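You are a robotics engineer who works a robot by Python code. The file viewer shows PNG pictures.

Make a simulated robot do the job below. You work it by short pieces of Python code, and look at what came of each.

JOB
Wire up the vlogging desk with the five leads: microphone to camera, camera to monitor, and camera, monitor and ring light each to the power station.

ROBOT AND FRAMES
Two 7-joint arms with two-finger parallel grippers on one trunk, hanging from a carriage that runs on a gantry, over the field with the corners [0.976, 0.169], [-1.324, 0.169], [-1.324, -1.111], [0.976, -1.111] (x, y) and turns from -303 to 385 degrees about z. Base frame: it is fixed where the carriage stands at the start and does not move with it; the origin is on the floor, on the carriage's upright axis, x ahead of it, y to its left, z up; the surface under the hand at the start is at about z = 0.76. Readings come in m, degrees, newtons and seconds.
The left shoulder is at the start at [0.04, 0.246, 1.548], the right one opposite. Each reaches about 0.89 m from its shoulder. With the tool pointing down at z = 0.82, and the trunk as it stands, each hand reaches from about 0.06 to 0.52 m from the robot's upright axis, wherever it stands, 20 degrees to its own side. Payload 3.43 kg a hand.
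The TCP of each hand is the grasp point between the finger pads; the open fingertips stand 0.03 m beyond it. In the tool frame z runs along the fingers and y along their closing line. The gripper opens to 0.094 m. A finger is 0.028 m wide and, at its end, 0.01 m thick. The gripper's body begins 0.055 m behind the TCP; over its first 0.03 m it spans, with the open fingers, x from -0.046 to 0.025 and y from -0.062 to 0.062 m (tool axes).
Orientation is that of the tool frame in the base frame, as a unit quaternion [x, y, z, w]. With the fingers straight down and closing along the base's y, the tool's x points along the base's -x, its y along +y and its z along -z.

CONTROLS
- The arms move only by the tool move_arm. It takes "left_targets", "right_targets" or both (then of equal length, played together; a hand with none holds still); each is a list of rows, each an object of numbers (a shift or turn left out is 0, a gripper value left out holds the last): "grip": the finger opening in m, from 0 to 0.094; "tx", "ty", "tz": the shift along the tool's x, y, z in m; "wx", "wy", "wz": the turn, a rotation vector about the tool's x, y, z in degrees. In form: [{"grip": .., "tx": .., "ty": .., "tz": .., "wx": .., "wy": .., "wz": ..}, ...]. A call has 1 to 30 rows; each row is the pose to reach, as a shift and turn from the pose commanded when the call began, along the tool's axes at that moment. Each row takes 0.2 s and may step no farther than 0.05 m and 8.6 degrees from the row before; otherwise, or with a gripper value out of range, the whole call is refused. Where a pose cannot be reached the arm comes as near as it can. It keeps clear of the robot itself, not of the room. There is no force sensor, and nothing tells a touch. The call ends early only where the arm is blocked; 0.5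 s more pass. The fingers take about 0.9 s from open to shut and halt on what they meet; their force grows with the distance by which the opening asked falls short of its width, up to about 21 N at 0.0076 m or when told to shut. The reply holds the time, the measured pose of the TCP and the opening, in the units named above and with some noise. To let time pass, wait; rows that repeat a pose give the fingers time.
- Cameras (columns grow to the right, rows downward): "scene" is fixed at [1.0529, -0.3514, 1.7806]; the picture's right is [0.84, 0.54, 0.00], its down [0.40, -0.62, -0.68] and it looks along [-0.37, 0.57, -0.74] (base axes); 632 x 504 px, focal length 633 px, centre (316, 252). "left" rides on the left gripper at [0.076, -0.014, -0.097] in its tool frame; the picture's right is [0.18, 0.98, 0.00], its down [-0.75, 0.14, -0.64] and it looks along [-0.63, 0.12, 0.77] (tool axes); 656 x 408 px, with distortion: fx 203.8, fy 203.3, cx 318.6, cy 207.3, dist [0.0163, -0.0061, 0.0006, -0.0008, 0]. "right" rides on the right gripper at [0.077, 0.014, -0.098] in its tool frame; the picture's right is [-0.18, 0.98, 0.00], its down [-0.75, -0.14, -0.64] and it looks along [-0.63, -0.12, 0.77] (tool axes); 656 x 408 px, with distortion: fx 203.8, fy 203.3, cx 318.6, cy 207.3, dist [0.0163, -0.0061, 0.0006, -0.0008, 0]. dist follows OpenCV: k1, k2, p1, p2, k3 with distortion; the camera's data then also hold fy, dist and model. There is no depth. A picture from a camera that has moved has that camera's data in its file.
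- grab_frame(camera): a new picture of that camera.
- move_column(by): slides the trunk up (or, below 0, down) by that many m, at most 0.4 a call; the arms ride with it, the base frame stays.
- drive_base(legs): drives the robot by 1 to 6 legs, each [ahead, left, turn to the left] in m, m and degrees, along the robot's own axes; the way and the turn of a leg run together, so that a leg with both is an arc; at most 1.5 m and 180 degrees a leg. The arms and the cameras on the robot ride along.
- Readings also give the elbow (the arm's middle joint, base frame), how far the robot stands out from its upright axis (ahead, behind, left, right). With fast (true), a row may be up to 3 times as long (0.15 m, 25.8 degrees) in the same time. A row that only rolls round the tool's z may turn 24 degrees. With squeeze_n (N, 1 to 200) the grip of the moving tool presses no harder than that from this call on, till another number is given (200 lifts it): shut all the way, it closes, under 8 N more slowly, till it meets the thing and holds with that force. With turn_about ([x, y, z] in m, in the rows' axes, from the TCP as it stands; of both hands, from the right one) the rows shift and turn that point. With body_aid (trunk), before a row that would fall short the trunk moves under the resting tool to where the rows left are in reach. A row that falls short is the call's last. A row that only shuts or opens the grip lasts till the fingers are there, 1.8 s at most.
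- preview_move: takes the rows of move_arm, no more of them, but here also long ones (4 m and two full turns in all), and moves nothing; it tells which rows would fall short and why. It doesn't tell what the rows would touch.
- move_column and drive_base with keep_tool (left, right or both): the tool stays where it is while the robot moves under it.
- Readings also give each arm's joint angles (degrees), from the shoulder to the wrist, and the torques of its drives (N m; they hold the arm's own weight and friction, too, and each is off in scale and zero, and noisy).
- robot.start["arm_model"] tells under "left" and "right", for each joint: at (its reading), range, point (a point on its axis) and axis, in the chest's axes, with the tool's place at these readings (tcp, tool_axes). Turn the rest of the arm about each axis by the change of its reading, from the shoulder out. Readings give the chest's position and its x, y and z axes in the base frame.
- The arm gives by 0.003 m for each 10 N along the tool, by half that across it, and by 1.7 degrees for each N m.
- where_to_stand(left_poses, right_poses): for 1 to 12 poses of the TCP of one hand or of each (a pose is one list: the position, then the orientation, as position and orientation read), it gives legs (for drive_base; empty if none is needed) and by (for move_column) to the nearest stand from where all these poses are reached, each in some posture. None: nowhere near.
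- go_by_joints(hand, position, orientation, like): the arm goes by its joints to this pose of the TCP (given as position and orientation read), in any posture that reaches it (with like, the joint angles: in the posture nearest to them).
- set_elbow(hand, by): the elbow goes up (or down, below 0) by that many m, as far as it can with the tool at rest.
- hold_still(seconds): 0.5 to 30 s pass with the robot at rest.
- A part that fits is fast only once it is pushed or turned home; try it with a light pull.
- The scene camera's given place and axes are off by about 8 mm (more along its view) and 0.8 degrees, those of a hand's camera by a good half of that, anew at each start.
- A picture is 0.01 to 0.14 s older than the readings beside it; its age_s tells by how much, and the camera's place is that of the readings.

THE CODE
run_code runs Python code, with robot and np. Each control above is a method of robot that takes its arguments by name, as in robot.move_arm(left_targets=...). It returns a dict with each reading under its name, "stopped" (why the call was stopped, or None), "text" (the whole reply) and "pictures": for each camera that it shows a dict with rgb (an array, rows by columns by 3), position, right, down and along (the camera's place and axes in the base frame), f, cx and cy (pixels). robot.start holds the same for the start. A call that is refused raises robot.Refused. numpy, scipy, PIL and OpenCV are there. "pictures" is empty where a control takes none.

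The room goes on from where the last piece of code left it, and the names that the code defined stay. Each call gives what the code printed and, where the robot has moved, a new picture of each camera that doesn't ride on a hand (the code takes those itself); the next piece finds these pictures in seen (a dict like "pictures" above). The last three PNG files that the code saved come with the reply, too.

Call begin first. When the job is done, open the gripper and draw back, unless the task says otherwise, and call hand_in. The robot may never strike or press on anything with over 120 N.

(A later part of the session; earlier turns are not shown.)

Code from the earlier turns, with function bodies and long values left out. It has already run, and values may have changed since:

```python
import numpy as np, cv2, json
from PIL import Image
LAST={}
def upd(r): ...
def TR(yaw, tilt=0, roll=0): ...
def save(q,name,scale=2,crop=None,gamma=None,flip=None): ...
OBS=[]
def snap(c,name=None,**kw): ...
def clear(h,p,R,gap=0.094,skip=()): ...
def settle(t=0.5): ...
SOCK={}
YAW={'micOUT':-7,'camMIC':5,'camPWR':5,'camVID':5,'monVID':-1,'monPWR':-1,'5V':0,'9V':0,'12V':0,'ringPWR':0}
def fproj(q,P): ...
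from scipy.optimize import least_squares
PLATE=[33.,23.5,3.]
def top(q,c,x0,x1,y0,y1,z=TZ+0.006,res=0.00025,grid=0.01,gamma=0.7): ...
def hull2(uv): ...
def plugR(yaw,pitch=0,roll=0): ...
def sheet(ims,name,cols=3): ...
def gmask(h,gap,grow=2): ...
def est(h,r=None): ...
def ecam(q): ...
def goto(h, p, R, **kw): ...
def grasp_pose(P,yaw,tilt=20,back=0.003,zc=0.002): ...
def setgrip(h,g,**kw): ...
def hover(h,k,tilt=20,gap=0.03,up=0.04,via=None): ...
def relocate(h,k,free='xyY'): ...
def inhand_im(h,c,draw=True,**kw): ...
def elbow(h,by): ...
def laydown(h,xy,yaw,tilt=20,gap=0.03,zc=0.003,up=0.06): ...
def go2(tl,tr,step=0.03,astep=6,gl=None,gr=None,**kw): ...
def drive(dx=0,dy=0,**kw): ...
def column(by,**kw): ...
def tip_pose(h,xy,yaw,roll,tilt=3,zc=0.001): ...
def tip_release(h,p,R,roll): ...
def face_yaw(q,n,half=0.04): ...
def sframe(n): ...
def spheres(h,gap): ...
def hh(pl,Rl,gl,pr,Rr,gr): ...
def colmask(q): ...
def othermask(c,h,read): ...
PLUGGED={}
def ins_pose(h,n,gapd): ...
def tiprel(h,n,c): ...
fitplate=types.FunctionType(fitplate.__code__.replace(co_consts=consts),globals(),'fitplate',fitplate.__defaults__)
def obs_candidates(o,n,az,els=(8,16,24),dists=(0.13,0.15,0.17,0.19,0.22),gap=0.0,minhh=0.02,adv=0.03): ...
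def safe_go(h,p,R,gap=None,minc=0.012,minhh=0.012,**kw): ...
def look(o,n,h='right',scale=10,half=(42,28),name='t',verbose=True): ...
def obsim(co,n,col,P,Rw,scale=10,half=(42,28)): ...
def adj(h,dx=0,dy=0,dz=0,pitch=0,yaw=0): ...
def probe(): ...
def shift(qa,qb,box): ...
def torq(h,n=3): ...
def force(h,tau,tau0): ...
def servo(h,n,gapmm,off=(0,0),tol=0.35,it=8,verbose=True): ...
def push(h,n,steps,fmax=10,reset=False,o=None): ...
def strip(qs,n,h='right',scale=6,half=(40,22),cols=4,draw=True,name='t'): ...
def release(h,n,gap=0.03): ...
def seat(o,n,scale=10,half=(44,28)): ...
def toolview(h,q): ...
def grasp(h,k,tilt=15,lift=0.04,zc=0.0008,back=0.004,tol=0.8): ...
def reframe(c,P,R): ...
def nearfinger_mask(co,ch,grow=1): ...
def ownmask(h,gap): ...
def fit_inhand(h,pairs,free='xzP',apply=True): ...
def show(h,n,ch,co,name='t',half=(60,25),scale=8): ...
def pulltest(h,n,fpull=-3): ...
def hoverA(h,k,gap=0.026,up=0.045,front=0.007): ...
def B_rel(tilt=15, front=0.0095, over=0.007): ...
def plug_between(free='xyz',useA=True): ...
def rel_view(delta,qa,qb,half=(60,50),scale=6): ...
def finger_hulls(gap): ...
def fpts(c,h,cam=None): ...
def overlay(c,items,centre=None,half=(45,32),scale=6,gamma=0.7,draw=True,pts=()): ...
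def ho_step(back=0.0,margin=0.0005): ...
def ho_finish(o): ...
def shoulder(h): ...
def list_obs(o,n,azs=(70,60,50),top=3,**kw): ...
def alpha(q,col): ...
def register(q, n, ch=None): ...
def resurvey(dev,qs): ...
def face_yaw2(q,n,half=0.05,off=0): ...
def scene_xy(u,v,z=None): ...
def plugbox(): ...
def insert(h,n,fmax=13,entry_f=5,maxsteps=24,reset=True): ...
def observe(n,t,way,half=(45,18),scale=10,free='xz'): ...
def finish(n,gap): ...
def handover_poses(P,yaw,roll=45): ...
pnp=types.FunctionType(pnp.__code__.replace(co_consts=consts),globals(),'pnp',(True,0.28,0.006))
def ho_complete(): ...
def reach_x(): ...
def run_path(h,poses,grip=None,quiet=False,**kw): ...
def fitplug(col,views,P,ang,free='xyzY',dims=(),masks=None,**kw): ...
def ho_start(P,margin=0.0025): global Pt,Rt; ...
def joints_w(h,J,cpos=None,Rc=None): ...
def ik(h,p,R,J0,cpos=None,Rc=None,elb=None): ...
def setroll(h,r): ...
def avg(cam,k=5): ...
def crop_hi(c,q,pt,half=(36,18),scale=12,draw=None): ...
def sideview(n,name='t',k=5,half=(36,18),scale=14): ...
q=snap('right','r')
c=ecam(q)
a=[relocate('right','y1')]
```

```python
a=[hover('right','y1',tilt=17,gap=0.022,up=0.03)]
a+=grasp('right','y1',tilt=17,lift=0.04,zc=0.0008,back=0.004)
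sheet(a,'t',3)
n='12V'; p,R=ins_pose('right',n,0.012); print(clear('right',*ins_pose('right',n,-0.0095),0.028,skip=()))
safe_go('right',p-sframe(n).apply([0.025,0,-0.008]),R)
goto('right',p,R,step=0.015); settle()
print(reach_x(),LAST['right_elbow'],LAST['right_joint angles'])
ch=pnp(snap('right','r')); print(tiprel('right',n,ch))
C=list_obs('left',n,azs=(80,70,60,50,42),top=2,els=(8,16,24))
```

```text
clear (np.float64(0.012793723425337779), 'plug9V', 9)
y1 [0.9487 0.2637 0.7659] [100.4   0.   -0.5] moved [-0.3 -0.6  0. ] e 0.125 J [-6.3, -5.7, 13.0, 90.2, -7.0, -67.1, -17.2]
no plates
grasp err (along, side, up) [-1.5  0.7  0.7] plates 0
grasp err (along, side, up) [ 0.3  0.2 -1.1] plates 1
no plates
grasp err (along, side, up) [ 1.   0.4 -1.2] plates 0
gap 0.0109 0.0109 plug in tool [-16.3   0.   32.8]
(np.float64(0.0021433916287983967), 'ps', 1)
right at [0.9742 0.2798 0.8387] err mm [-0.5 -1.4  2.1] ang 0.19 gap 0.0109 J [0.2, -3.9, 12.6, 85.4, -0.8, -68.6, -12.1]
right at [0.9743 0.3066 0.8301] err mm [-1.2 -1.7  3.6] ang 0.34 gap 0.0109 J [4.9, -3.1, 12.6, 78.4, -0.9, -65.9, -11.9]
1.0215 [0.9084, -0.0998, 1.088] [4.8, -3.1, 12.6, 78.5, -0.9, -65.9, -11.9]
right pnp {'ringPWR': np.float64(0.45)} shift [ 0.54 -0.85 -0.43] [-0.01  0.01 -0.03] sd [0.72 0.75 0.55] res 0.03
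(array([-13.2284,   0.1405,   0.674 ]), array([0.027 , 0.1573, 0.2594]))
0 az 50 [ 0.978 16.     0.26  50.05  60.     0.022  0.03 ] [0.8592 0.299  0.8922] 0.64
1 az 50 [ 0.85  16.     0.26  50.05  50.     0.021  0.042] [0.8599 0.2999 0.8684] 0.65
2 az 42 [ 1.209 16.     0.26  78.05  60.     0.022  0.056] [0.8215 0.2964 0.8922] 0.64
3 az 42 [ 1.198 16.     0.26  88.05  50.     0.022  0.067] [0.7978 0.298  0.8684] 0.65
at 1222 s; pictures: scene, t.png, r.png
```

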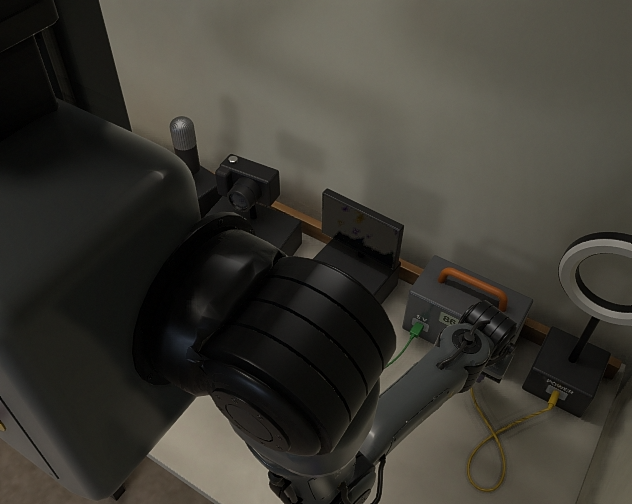

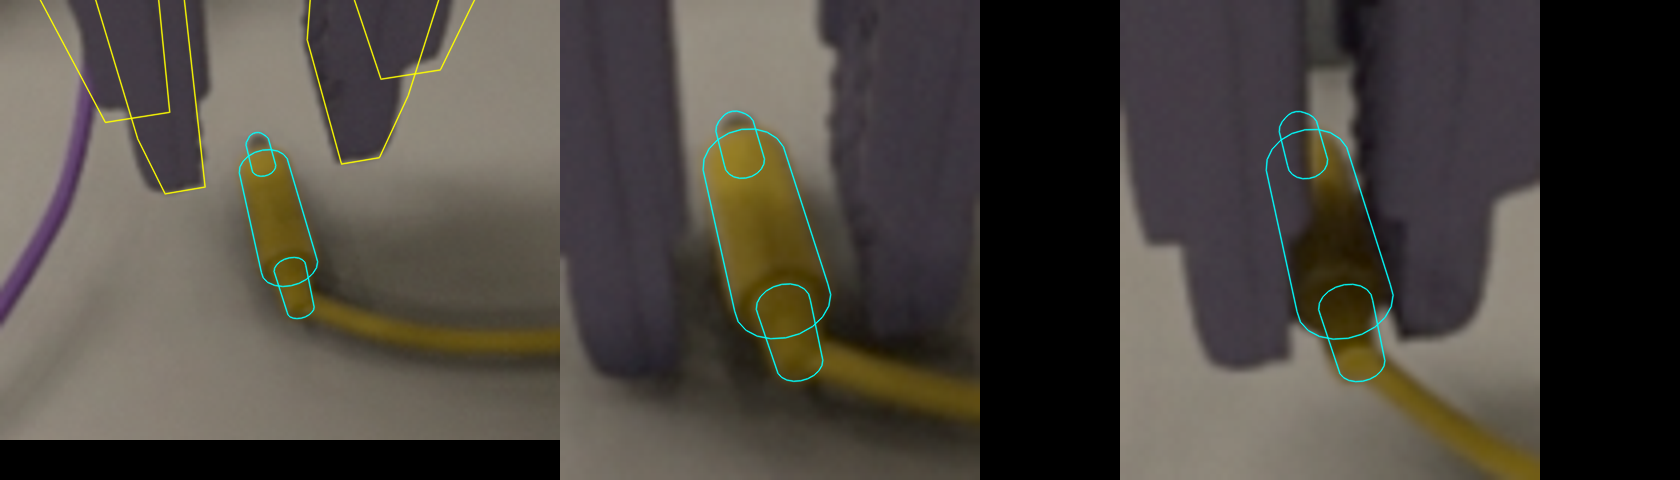

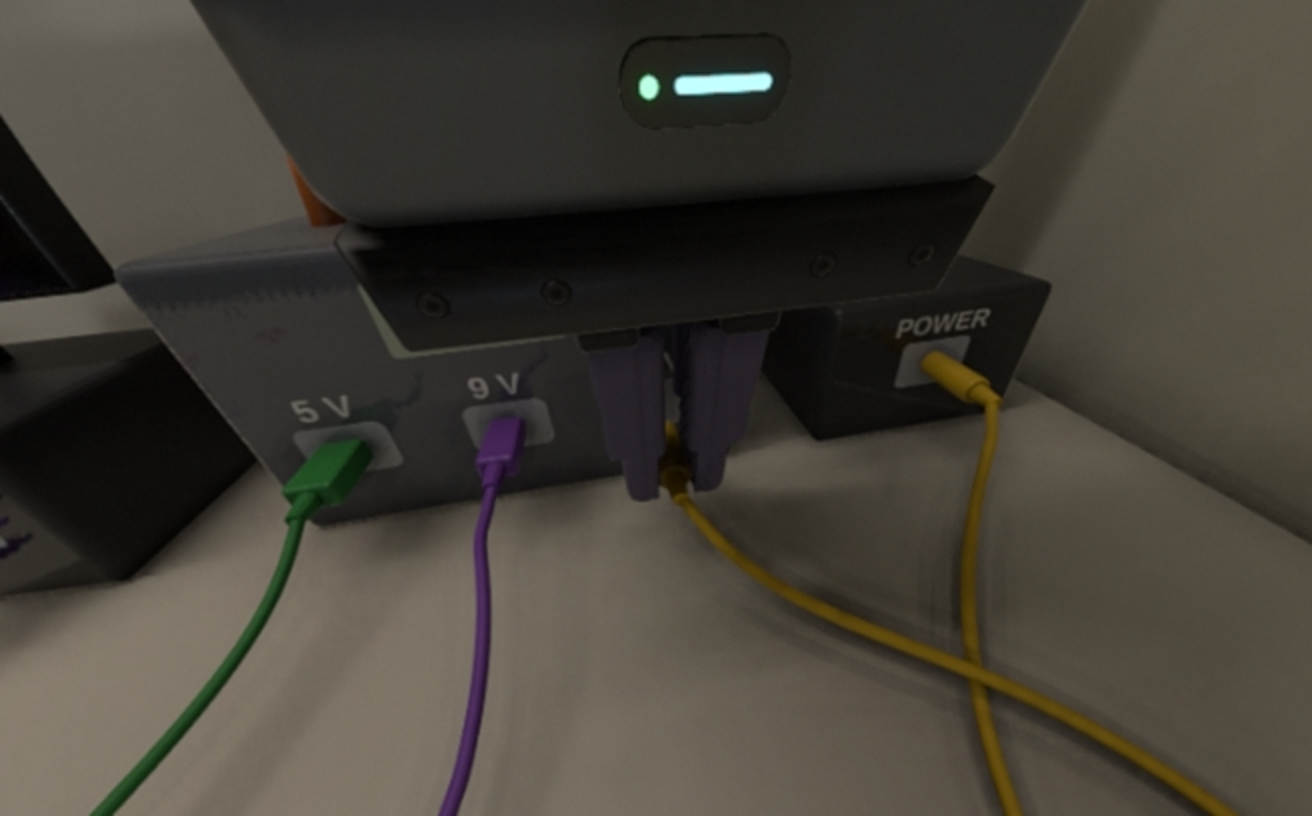

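```python
q=snap('right'); c=ecam(q); m=colmask(q)|gmask('right',c['gap'],3)
for k in ('5V','9V','ringPWR'):
    d=fitplate(q,k,cam=c,mask=m,search=0,minvis=0.1); print(k,None if d is None else (round(d['vis'],2),round(d['rms']/d['con'],2),np.round((d['P']-SOCK[k])*1000,2)))
```

```text
5V (np.float64(0.65), np.float64(1.16), array([ 0.72,  0.  , -1.12]))
9V (np.float64(0.62), np.float64(0.38), array([-0.91, -0.  ,  0.9 ]))
ringPWR (np.float64(0.59), np.float64(0.18), array([-1.49,  0.  ,  1.14]))
at 1222 s; pictures: none, as the robot has not moved
```

```python
cand=[]
for q in OBS:
    if q.get('cam')!='right' or 'read' not in q: continue
    try: c=ecam(q)
    except Exception: continue
    d=np.linalg.norm(c['position']-SOCK['9V'])
    if d>0.34: continue
    pts=np.array([SOCK[k]+[x,0,z] for k in('5V','9V','12V') for x in(-.018,0,.018) for z in(-.014,0,.028)])
    if ((pts-c['position'])@c['along']).min()<0.03: continue
    uv=np.round(fproj(c,pts)).astype(int)
    if uv.min()<3 or uv[:,0].max()>652 or uv[:,1].max()>404: continue
    gm=gmask('right',c['gap'],2); v=(~gm[uv[:,1],uv[:,0]]).reshape(3,9).mean(1)
    if (v>0.99).sum()>=2: cand.append((q['id'],round(d,3),v.round(2),q['read']['time']))
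print(len(cand))
last=-99
for x in cand:
    if x[3]-last>20 or (x[2]>0.99).all(): print(x); last=x[3]
```

```text
32
(1, np.float64(0.337), array([1., 1., 1.]), 18.2)
(8, np.float64(0.205), array([1.  , 1.  , 0.22]), 43.8)
(12, np.float64(0.331), array([1., 1., 1.]), 53.0)
(249, np.float64(0.317), array([0.89, 1.  , 1.  ]), 528.4)
(400, np.float64(0.296), array([0.67, 1.  , 1.  ]), 899.6)
(416, np.float64(0.283), array([0.78, 1.  , 1.  ]), 920.8)
(426, np.float64(0.319), array([1., 1., 1.]), 938.6)
(554, np.float64(0.191), array([1., 1., 0.]), 1221.9)
at 1222 s; pictures: none, as the robot has not moved
```

```python
def edgefit(q,n,cam,mask,dbg=False):
    P=SOCK[n].copy(); yaw=YAW[n]; ex=np.array([np.cos(np.radians(yaw)),np.sin(np.radians(yaw)),0]); ez=np.array([0,0,1.]); nn=np.cross(ex,ez)
    d=cam['position']-P
    if d@nn/np.linalg.norm(d)<0.4 or ((P-cam['position'])@cam['along'])<0.03: return None
    g=q['rgb'].astype(np.float32).mean(2); W,Hh=PLATE[0]/2,PLATE[1]/2
    S=[((s*W,b),(s,0)) for s in(-1,1) for b in np.arange(-Hh+4,Hh-3.9,1.5)]+[((a,s*Hh),(0,s)) for s in(-1,1) for a in np.arange(-W+4,W-3.9,1.5)]
    sh=np.zeros(2); ts=np.arange(-3,3.01,0.1)
    for it in range(2):
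        A=[];B=[]
        for p0,nv in S:
            nv=np.array(nv,float); tv=np.array([-nv[1],nv[0]]); xy=np.array(p0)+sh+ts[:,None,None]*nv+np.array([-.6,0,.6])[None,:,None]*tv
            uv=fproj(cam,(P+(xy[...,:1]*ex+xy[...,1:]*ez)/1000).reshape(-1,3)).reshape(xy.shape).astype(np.float32)
            if uv.min()<2 or uv[...,0].max()>653 or uv[...,1].max()>405: continue
            u=np.round(uv[10:-10]).astype(int)
            if mask[u[...,1],u[...,0]].any(): continue
            pr=cv2.remap(g,uv[...,0],uv[...,1],cv2.INTER_CUBIC).mean(1); gr=-np.gradient(cv2.GaussianBlur(pr[:,None],(1,0),0,sigmaY=3)[:,0])*10
            i=gr.argmax()
            if gr[i]<4 or abs(ts[i])>2.5: continue
            w=np.clip(gr-0.5*gr[i],0,None)*(np.abs(ts-ts[i])<1.5); A.append([*nv,1]); B.append((w@ts)/w.sum())
        if len(A)<12: return None
        A=np.array(A);B=np.array(B); sides=[((A[:,0]==a)&(A[:,1]==b)).sum() for a,b in((1,0),(-1,0),(0,1),(0,-1))]
        if sum(s>=3 for s in sides)<3: return None
        s=least_squares(lambda x:np.r_[A@x-B,x[2]*0.5],np.zeros(3),loss='soft_l1',f_scale=0.15); sh=sh+s.x[:2]
    Pc=P+(ex*sh[0]+ez*sh[1])/1000
    return dict(uv=fproj(cam,Pc)[0],P=Pc,rms=np.median(np.abs(s.fun)),con=100,vis=0.7,sides=sides,size=s.x[2])
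for i in (8,12,400,416,426):
    q=OBS[i]; c=ecam(q); m=colmask(q)|gmask('right',c['gap'],3)
    for k in ('5V','9V','12V','ringPWR'):
        d=fitplate(q,k,cam=c,mask=m,search=0,minvis=0.9); e=edgefit(q,k,c,m)
        if d and e: print(i,k,np.round((e['P']-d['P'])*1000,2),round(e['size'],2),round(e['rms'],2),e['sides'])
q=snap('right'); c=ecam(q); m=colmask(q)|gmask('right',c['gap'],3)
for k in ('5V','9V','ringPWR'):
    e=edgefit(q,k,c,m); print(k,None if e is None else (np.round((e['P']-SOCK[k])*1000,2),round(e['size'],2),round(e['rms'],2),e['sides']))
```

```text
8 5V [0.06 0.   0.01] 0.54 0.14 [np.int64(11), np.int64(11), np.int64(17), np.int64(17)]
8 9V [ 0.12  0.   -0.05] 0.54 0.11 [np.int64(11), np.int64(11), np.int64(17), np.int64(17)]
12 5V [-0.12 -0.    0.08] 0.45 0.13 [np.int64(11), np.int64(11), np.int64(17), np.int64(17)]
12 9V [-0.13 -0.    0.1 ] 0.45 0.17 [np.int64(11), np.int64(11), np.int64(17), np.int64(17)]
12 12V [-0.23 -0.    0.09] 0.43 0.2 [np.int64(11), np.int64(11), np.int64(17), np.int64(17)]
400 12V [-0.19 -0.    0.07] 0.49 0.16 [np.int64(11), np.int64(10), np.int64(17), np.int64(13)]
416 5V [-0.05 -0.    0.05] 0.52 0.16 [np.int64(11), np.int64(11), np.int64(17), np.int64(17)]
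416 12V [-0.31 -0.    0.06] 0.52 0.14 [np.int64(11), np.int64(10), np.int64(17), np.int64(13)]
426 5V [-0.07 -0.    0.07] 0.45 0.21 [np.int64(11), np.int64(11), np.int64(17), np.int64(17)]
426 12V [-0.2  -0.    0.04] 0.36 0.22 [np.int64(11), np.int64(11), np.int64(17), np.int64(17)]
426 ringPWR [-0.16  0.    0.02] 0.45 0.16 [np.int64(11), np.int64(11), np.int64(17), np.int64(17)]
5V (array([-0.45, -0.  ,  0.83]), np.float64(0.46), np.float64(0.07), [np.int64(11), np.int64(3), np.int64(17), np.int64(8)])
9V (array([-0.84, -0.  ,  0.8 ]), np.float64(0.54), np.float64(0.13), [np.int64(11), np.int64(7), np.int64(17), np.int64(5)])
ringPWR (array([-1.58,  0.  ,  1.04]), np.float64(0.53), np.float64(0.11), [np.int64(5), np.int64(11), np.int64(17), np.int64(8)])
at 1222 s; pictures: none, as the robot has not moved
```

```python
_fitplate0=fitplate
def fitplate(q,n,cam=None,mask=None,search=0.02,minvis=0.75,**kw):
    if n in PLUGGED and cam is not None and mask is not None and search==0: return edgefit(q,n,cam,mask)
    return _fitplate0(q,n,cam=cam,mask=mask,search=search,minvis=minvis,**kw)
SOCK['ringPWR']=SOCK['ringPWR']+[0.0005,0,0]
for i in range(2): ch=pnp(snap('right')); print(tiprel('right',n,ch))
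Cc=[]
for az in (80,70,60):
    X=obs_candidates('left',n,az,els=(8,16,24),dists=(0.22,0.26,0.30))
    X=[(t,np.linalg.norm(t[7]-t[8].apply([0,0,0.19])-shoulder('left'))) for t in X]
    for t,d in [x for x in X if x[1]<0.655][:3]: print(len(Cc),az,np.round(t[:7],3),t[7],round(d,3)); Cc.append(t)
```

```text
right pnp {'5V': 0.7, '9V': 0.7, 'ringPWR': 0.7} shift [ 1.06 -0.8  -0.3 ] [-0.01  0.04 -0.07] sd [0.24 0.17 0.17] res 0.08
(array([-13.1741,  -0.3861,   0.8063]), array([-0.006 ,  0.1591,  0.2856]))
right pnp {'5V': 0.7, '9V': 0.7, 'ringPWR': 0.7} shift [ 1.05 -0.8  -0.29] [-0.01  0.03 -0.07] sd [0.24 0.17 0.17] res 0.07
(array([-13.1784,  -0.3763,   0.8194]), array([-0.0064,  0.1593,  0.2805]))
0 70 [  1.286  24.      0.3   -29.95   60.      0.051   0.064] [0.8414 0.1976 0.9425] 0.644
1 70 [  1.105  24.      0.3   -19.95   60.      0.054   0.056] [0.8491 0.2201 0.9425] 0.64
2 70 [  1.01   24.      0.3   -29.95   50.      0.061   0.06 ] [0.8424 0.197  0.9187] 0.643
3 60 [  1.286  24.      0.3   -19.95   60.      0.093   0.037] [0.8693 0.1768 0.9425] 0.62
4 60 [  1.147  16.      0.3   -19.95   60.      0.08    0.046] [0.8569 0.1696 0.9032] 0.635
5 60 [ 1.105 24.     0.3   -9.95  60.     0.097  0.033] [0.873  0.2002 0.9425] 0.616
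at 1222 s; pictures: none, as the robot has not moved
```

```python
t=Cc[0]; way=(t[7]-t[8].apply([0,0,0.09])+[0,-0.03,0.0],t[8]); print(way[0])
safe_go('left',[0.68,0.14,0.97],TR(20,45),quiet=True)
safe_go('left',*way,quiet=True); safe_go('left',t[7],t[8]); settle()
c=servo('right',n,5.0,tol=0.45,it=4)
ch,co=sideview(n,half=(42,20),scale=12)
Image.fromarray(inhand_im('right',ch,half=(28,40),scale=10,gamma=0.5)).save('u.png')
```

```text
[0.7739 0.2065 0.9875]
left at [0.8419 0.1995 0.9428] err mm [0.5 1.9 0.3] ang 0.1 gap 0.0001 J [51.2, -5.2, -78.4, 39.4, -62.5, 25.8, 2.6]
servo tip [-13.16  -0.35   0.81] ang [-0.02  0.2   0.27] 3
servo tip [-3.34  0.26 -1.15] ang [-0.04  0.22  0.26] 3
servo tip [-4.21 -0.26 -0.2 ] ang [-0.03  0.22  0.28] 3
register shift mm [ 0.59 -1.27  0.21] rms/con 0.31 vis 0.89
(array([-4.2346, -0.2523, -0.1794]), array([-0.0414,  0.2239,  0.266 ]))
at 1231 s; pictures: scene, t.png, u.png
```

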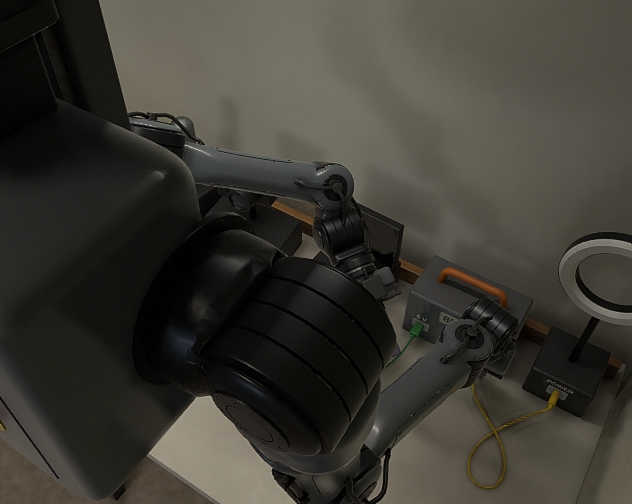

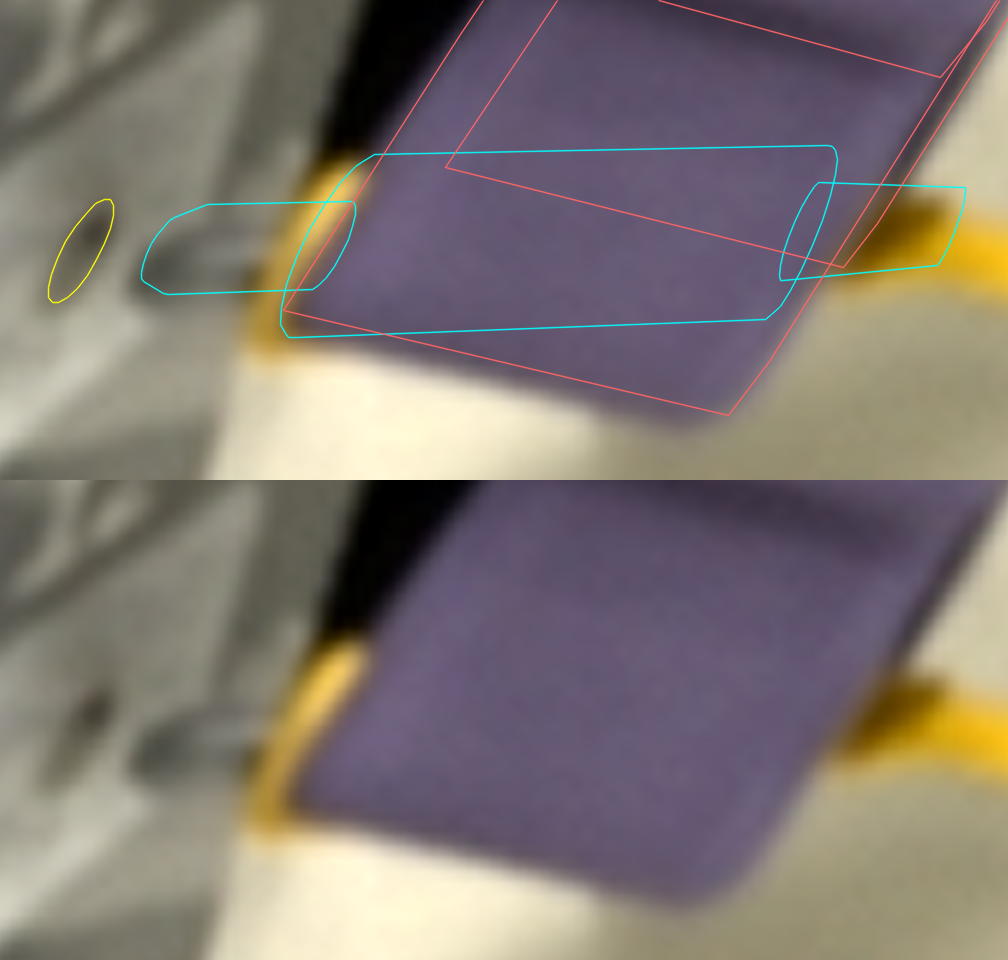

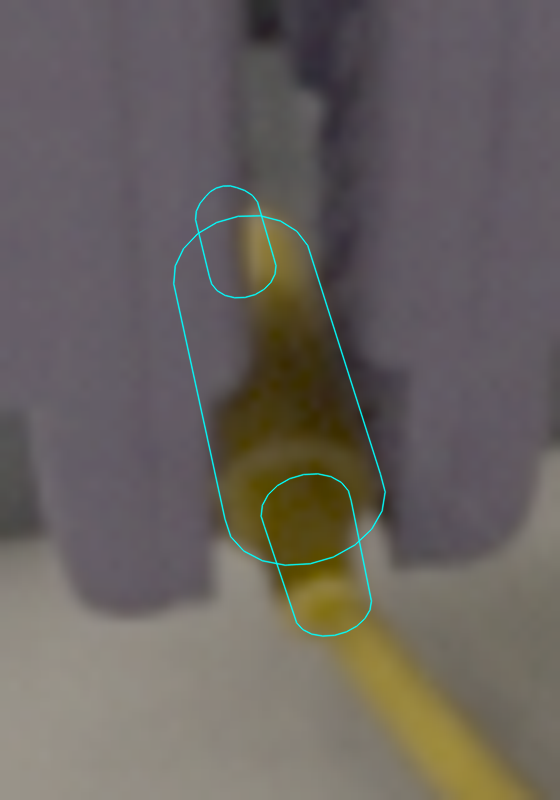

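```python
fit_inhand('right',[(ch,co)],free='xz',apply=False)
adj('right',dx=1.0,dz=-0.6)
ok=finish(n,0.028); print(ok)
```

```text
in-hand change mm [ 0.42  0.   -0.61] deg [0. 0. 0.] e 0.275
start [-2.22  0.26  0.09]
cmd [-1.   0.3  0.1] cam [-0.6  0.3 -0.2] F [-0.2  0.1  0.1] 3
cmd [0.2 0.3 0.1] cam [ 0.   0.8 -0.3] F [ 1.   1.4 -0.7] 3
cmd [1.4 0.  0.1] cam [ 0.4 -0.1 -0.4] F [1.  2.3 0.1] 3
cmd [ 2.6 -0.3  0.1] cam [ 1.1 -0.2 -0.3] F [1.1 1.3 0.2] 3
cmd [ 3.8 -0.5  0.1] cam [ 2.2 -0.4 -0.3] F [ 2.4  1.  -0.2] 3
cmd [ 5.  -0.5  0.1] cam [ 2.8 -0.4 -0.4] F [ 3.2  1.7 -2.3] 3
cmd [ 6.5 -0.7  0.5] cam [ 3.6 -0.5 -0.3] F [ 4.5  0.7 -1.4] 3
cmd [ 8.  -0.7  0.7] cam [ 4.2 -0.5 -0.3] F [ 6.   0.1 -2.3] 3
cmd [ 9.5 -0.7  1. ] cam [ 5.  -0.5 -0.4] F [ 8.2 -0.5 -4.2] 3
cmd [11.  -0.7  1.6] cam [ 5.  -0.5 -0.4] F [ 8.   1.5 -0.5] 3
cmd [12.5 -1.   1.6] cam [ 7.7 -0.6 -0.4] F [ 7.9 -0.  -1.7] 3
cmd [14.  -1.   1.9] cam [ 8.6 -0.6 -0.4] F [7.9 0.5 0.4] 3
cmd [15.5 -1.   1.9] cam [ 9.8 -0.6 -0.4] F [10.1  0.1 -2. ] 3
cmd [17.  -1.   2.2] cam [ 9.8 -0.6 -0.5] F [12.1 -0.2 -2. ] 3
home at 9.8 of 9.5
pull cmd [14.  -0.9  1.5] cam [ 9.8 -0.6 -0.4] F [5.2 0.4 2.2]
pull cmd [11.  -1.   0.4] cam [ 9.8 -0.6 -0.3] F [1.  1.1 3.2]
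pull cmd [ 9.4 -1.1 -0.5] cam [ 9.8 -0.6 -0.3] F [-1.7 -0.5  0.8]
pull cmd [ 8.4 -1.1 -0.9] cam [ 9.6 -0.7 -0.2] F [-3.7 -0.7  0. ]
held True
no plates
right pnp {'monPWR': 0.7, '5V': 0.7, '9V': 0.7, 'ringPWR': 0.7} shift [ 0.52 -0.82  0.2 ] [-0.01 -0.02 -0.14] sd [0.21 0.23 0.21] res 0.15
True
at 1266 s; pictures: scene, t.png
```

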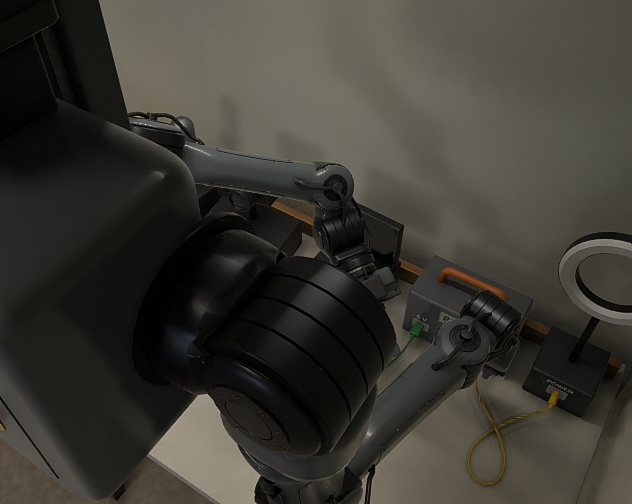

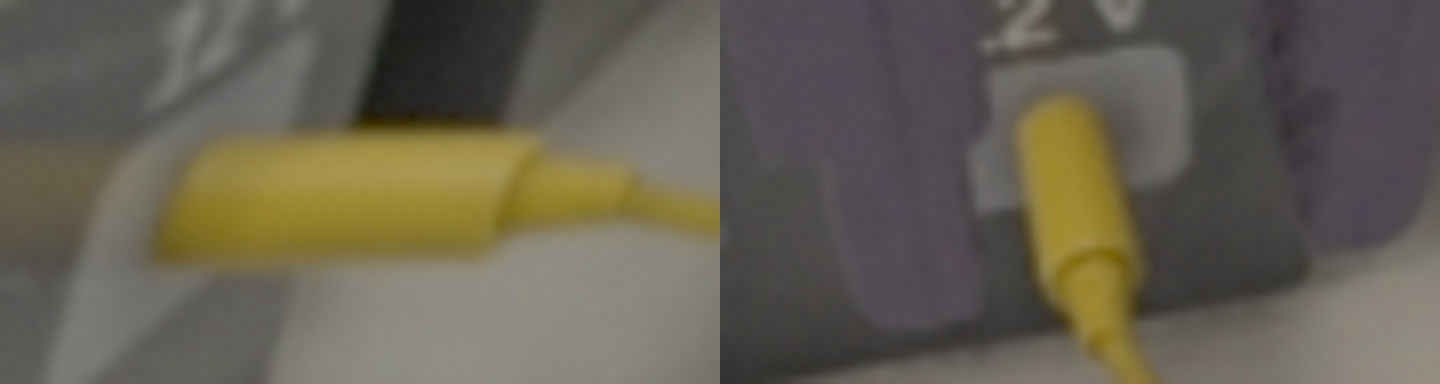

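```python
safe_go('left',*way,quiet=True); safe_go('left',[0.68,0.14,0.97],TR(20,45),quiet=True); safe_go('left',[0.52,0.14,0.94],TR(80,30))
safe_go('right',[0.95,0.2,0.89],TR(90,25)); safe_go('right',[0.80,0.21,0.87],TR(90,30)); settle()
def check(cam,ns,name,cols=3):
    q=snap(cam); c=pnp(q); a=[]
    for k in ns:
        a.append(obsim(c,k,PLUGGED[k],SOCK[k],sframe(k),7,(36,26)))
    sheet([x[0] for x in a]+[x[1] for x in a],name,len(ns)); return q
print(PLUGGED)
q=check('right',['monVID','monPWR','9V'],'t'); save(q,'r')
q=check('right',['12V','ringPWR'],'u')
```

```text
left at [0.5216 0.1401 0.9414] err mm [1.6 0.1 1.4] ang 0.27 gap 0.0001 J [-0.8, 45.6, -53.4, 123.6, 0.3, -66.5, 56.1]
right at [0.95   0.1968 0.8933] err mm [ 0.  -3.2  3.3] ang 0.15 gap 0.0279 J [-18.9, -9.3, 11.2, 110.2, -2.8, -65.6, -11.8]
right at [0.7997 0.2082 0.8718] err mm [-0.3 -1.8  1.8] ang 0.15 gap 0.0279 J [-17.1, -5.5, -19.6, 101.3, 30.4, -52.8, -15.2]
{'micOUT': 'red', 'camMIC': 'red', 'monVID': 'blue', 'camVID': 'blue', 'camPWR': 'purple', '9V': 'purple', 'monPWR': 'green', '5V': 'green', 'ringPWR': 'yellow', '12V': 'yellow'}
no plates
no plates
at 1276 s; pictures: scene, t.png, r.png, u.png
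```

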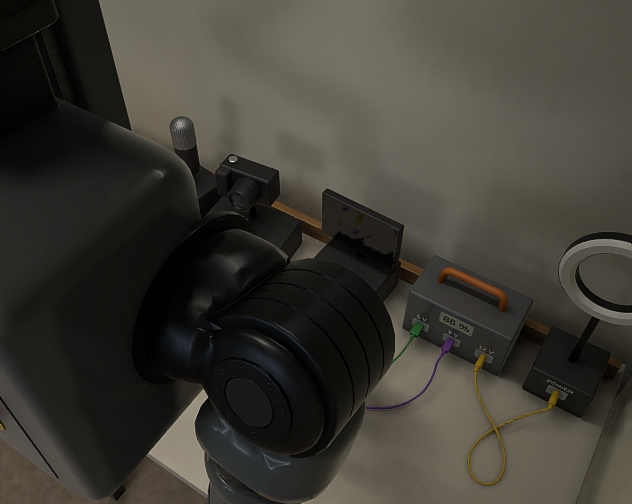

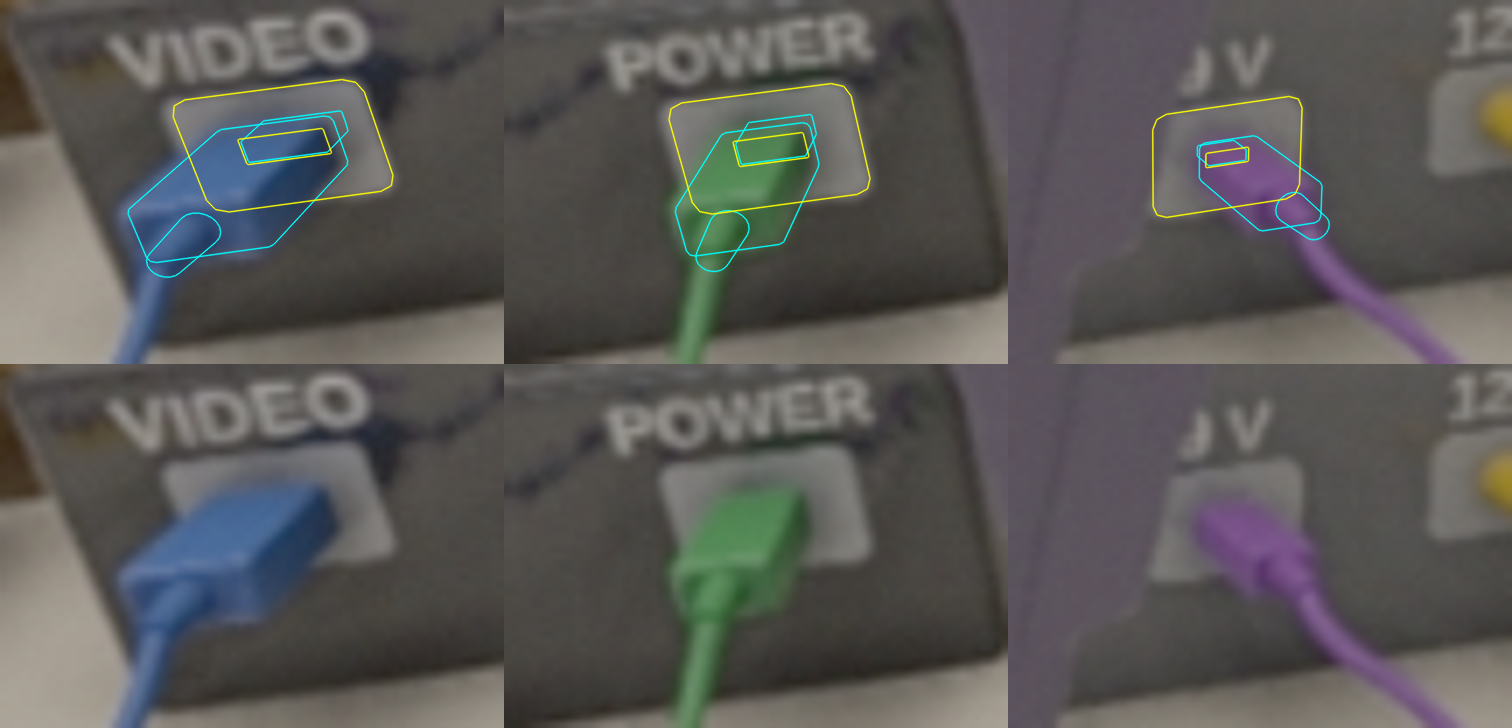

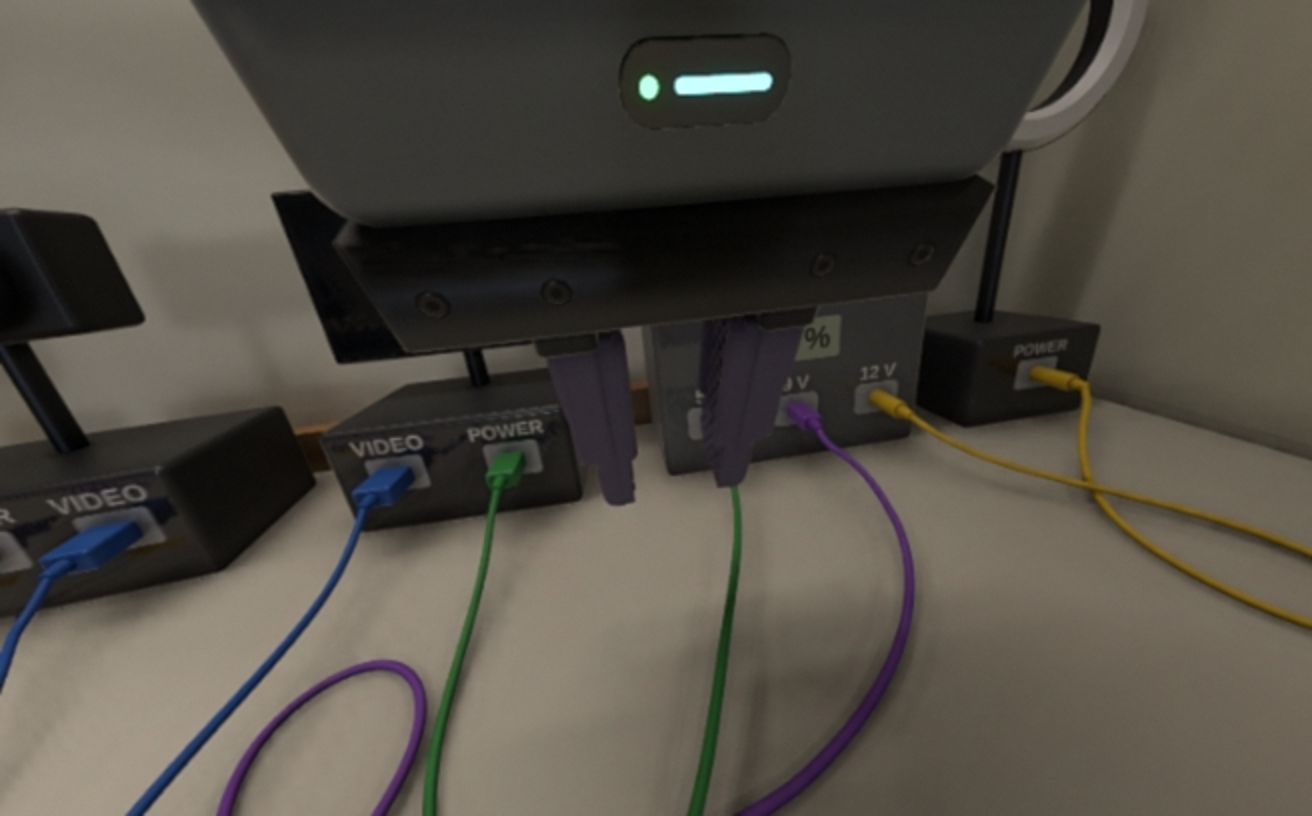

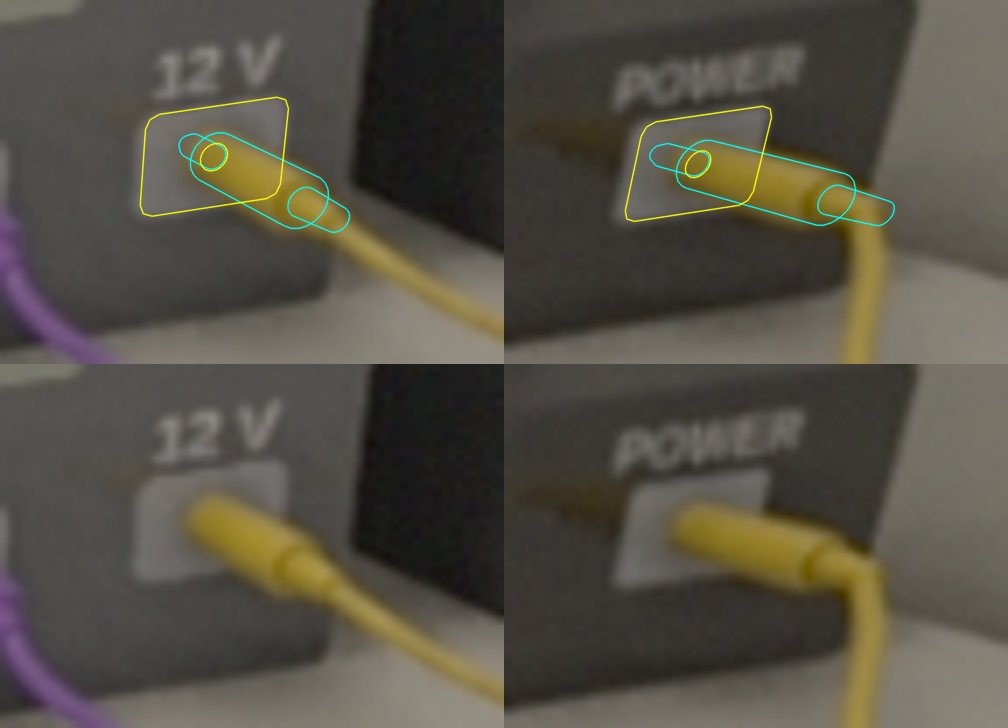

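```python
safe_go('right',[0.82,0.17,0.93],TR(90,25))
drive(-0.24,0.0)
safe_go('left',[0.30,0.17,0.885],TR(90,30)); settle()
q=check('left',['micOUT','camMIC','camPWR'],'t'); save(q,'l')
q=check('right',['camVID','5V'],'u')
```

```text
right at [0.8201 0.1657 0.9306] err mm [ 0.1 -4.3  0.6] ang 0.23 gap 0.0279 J [-19.1, 1.3, -27.2, 115.8, 50.0, -66.7, -26.4]
drive None [0.434, -0.1991, 90.5] [0.2826 0.1388 0.9426] [0.5811 0.1652 0.9307] [0.388, 0.116, 0.551, 0.314]
left at [0.2996 0.1686 0.8848] err mm [-0.4 -1.4 -0.2] ang 0.11 gap 0.0001 J [5.8, 37.3, -62.6, 109.5, 14.9, -65.4, 54.3]
left pnp {'camMIC': 0.7} shift [-0.75 -0.07 -0.49] [-0.02  0.02  0.02] sd [0.47 0.91 0.59] res 0.04
right pnp {'camMIC': 0.7} shift [-0.22 -0.53 -0.51] [-0.04 -0.02  0.03] sd [0.69 0.83 0.71] res 0.04
at 1282 s; pictures: scene, t.png, l.png, u.png
```

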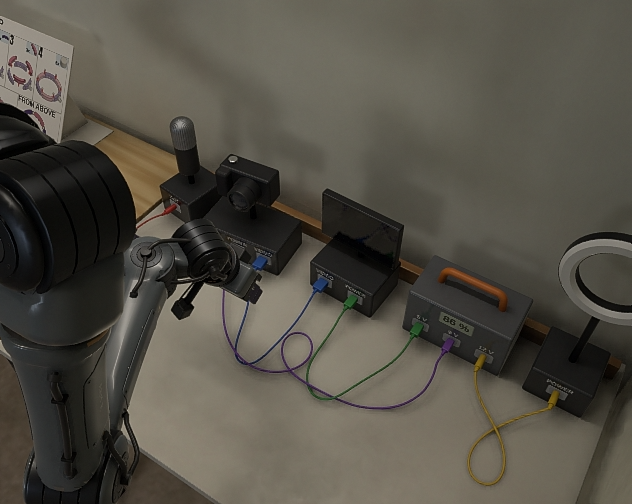

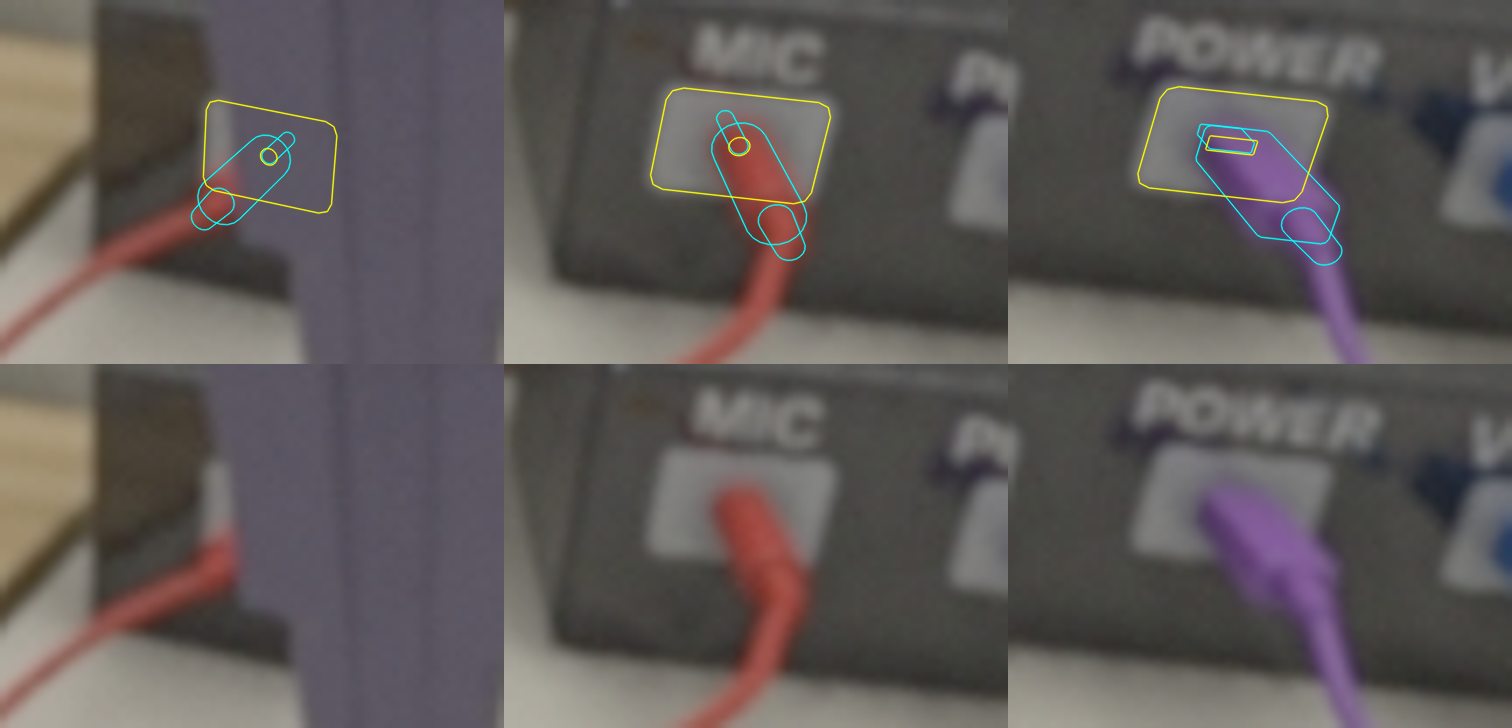

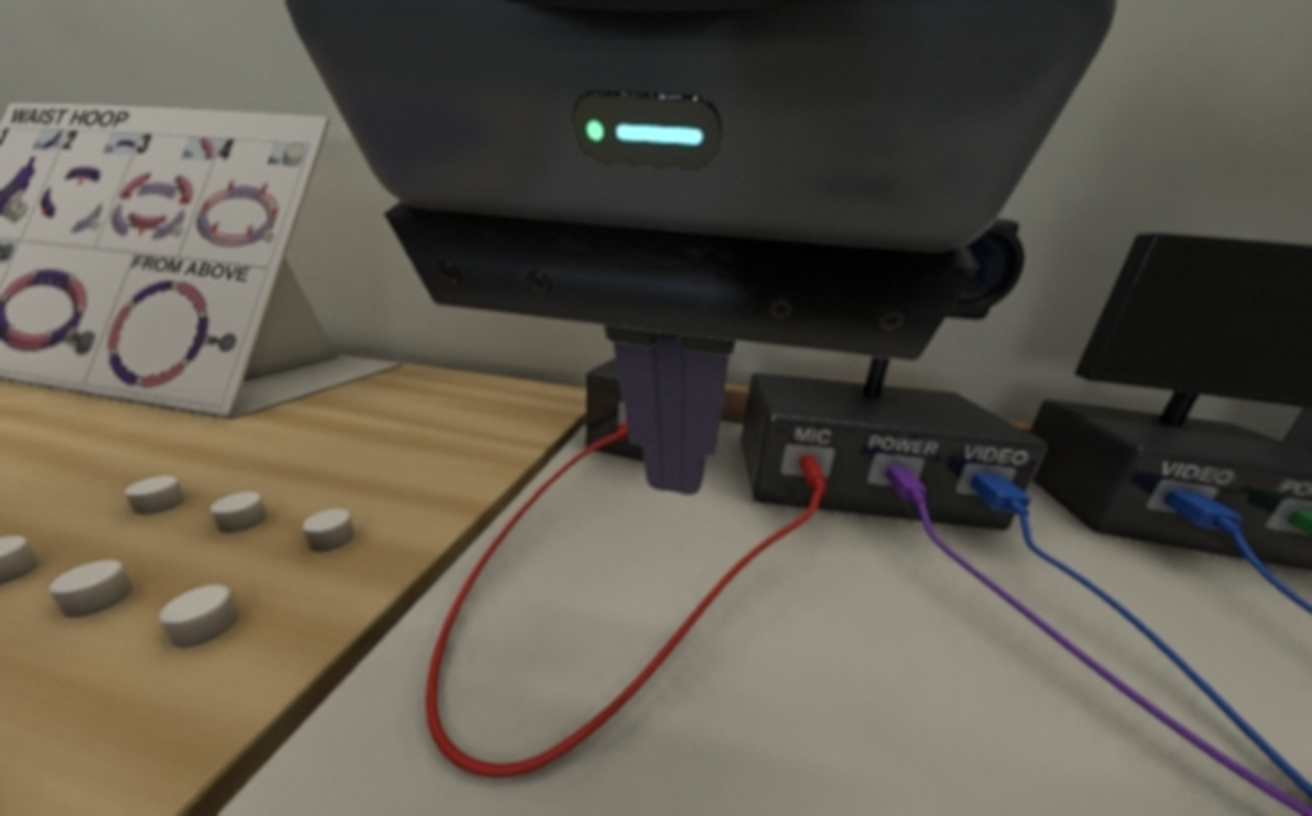

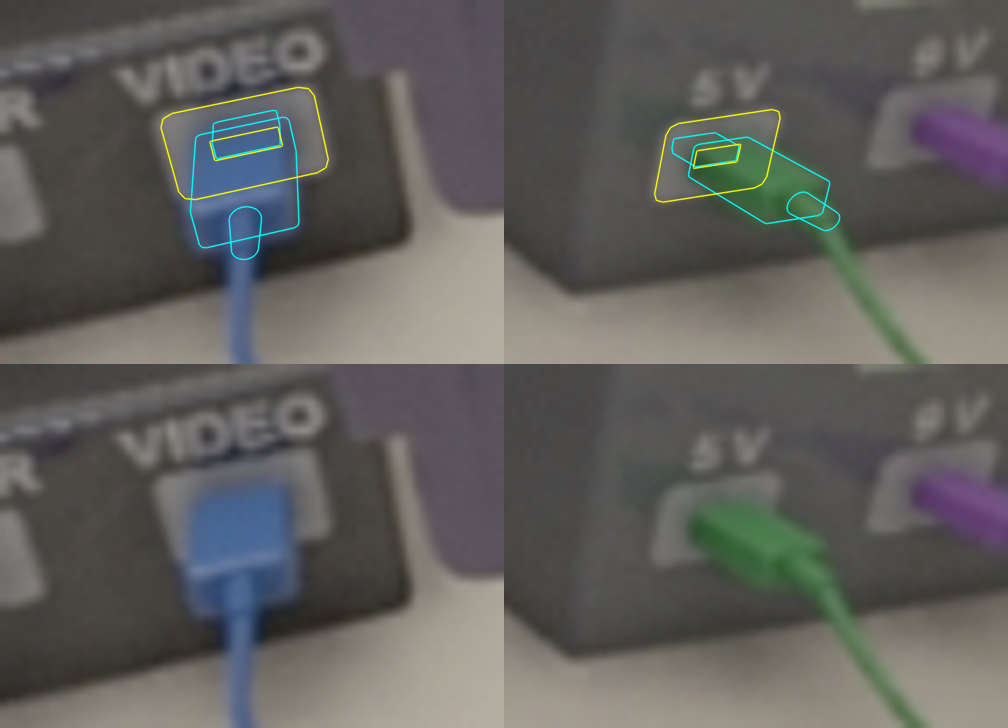

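```python
safe_go('left',[0.39,0.19,0.885],TR(90,30)); settle()
q=check('left',['micOUT','camVID'],'t')
safe_go('left',[0.30,0.15,0.95],TR(90,25))
setgrip('left',0.094); setgrip('right',0.094)
column(0.08); drive(-0.15,-0.2)
r=upd(robot.hold_still(seconds=3))
print(LAST['left_position'],LAST['right_position'],LAST['left_finger_gap'],LAST['right_finger_gap'])
snap('scene','s')
```

```text
left at [0.3928 0.1893 0.8856] err mm [ 2.8 -0.7  0.6] ang 0.16 gap 0.0001 J [15.1, 24.0, -72.4, 100.1, 23.0, -71.4, 51.4]
left pnp {'camPWR': 0.7} shift [-1.42 -0.11 -0.51] [-0.02  0.03  0.04] sd [0.43 0.91 0.6 ] res 0.07
left at [0.3005 0.1492 0.9501] err mm [ 0.5 -0.8  0.1] ang 0.36 gap 0.0001 J [-6.0, 32.6, -45.3, 122.2, 9.9, -77.8, 43.5]
column None [0.4378, -0.1994, 1.5013] [0.3007 0.1491 1.03  ] [0.5823 0.1645 1.0098]
drive None [0.285, -0.4012, 90.4] [ 0.1491 -0.0559  1.0288] [ 0.4305 -0.0359  1.0093] [0.389, 0.114, 0.493, 0.315]
[0.1491, -0.0559, 1.0288] [0.4305, -0.0359, 1.0093] 0.0936 0.0936
at 1297 s; pictures: scene, t.png, s.png
```

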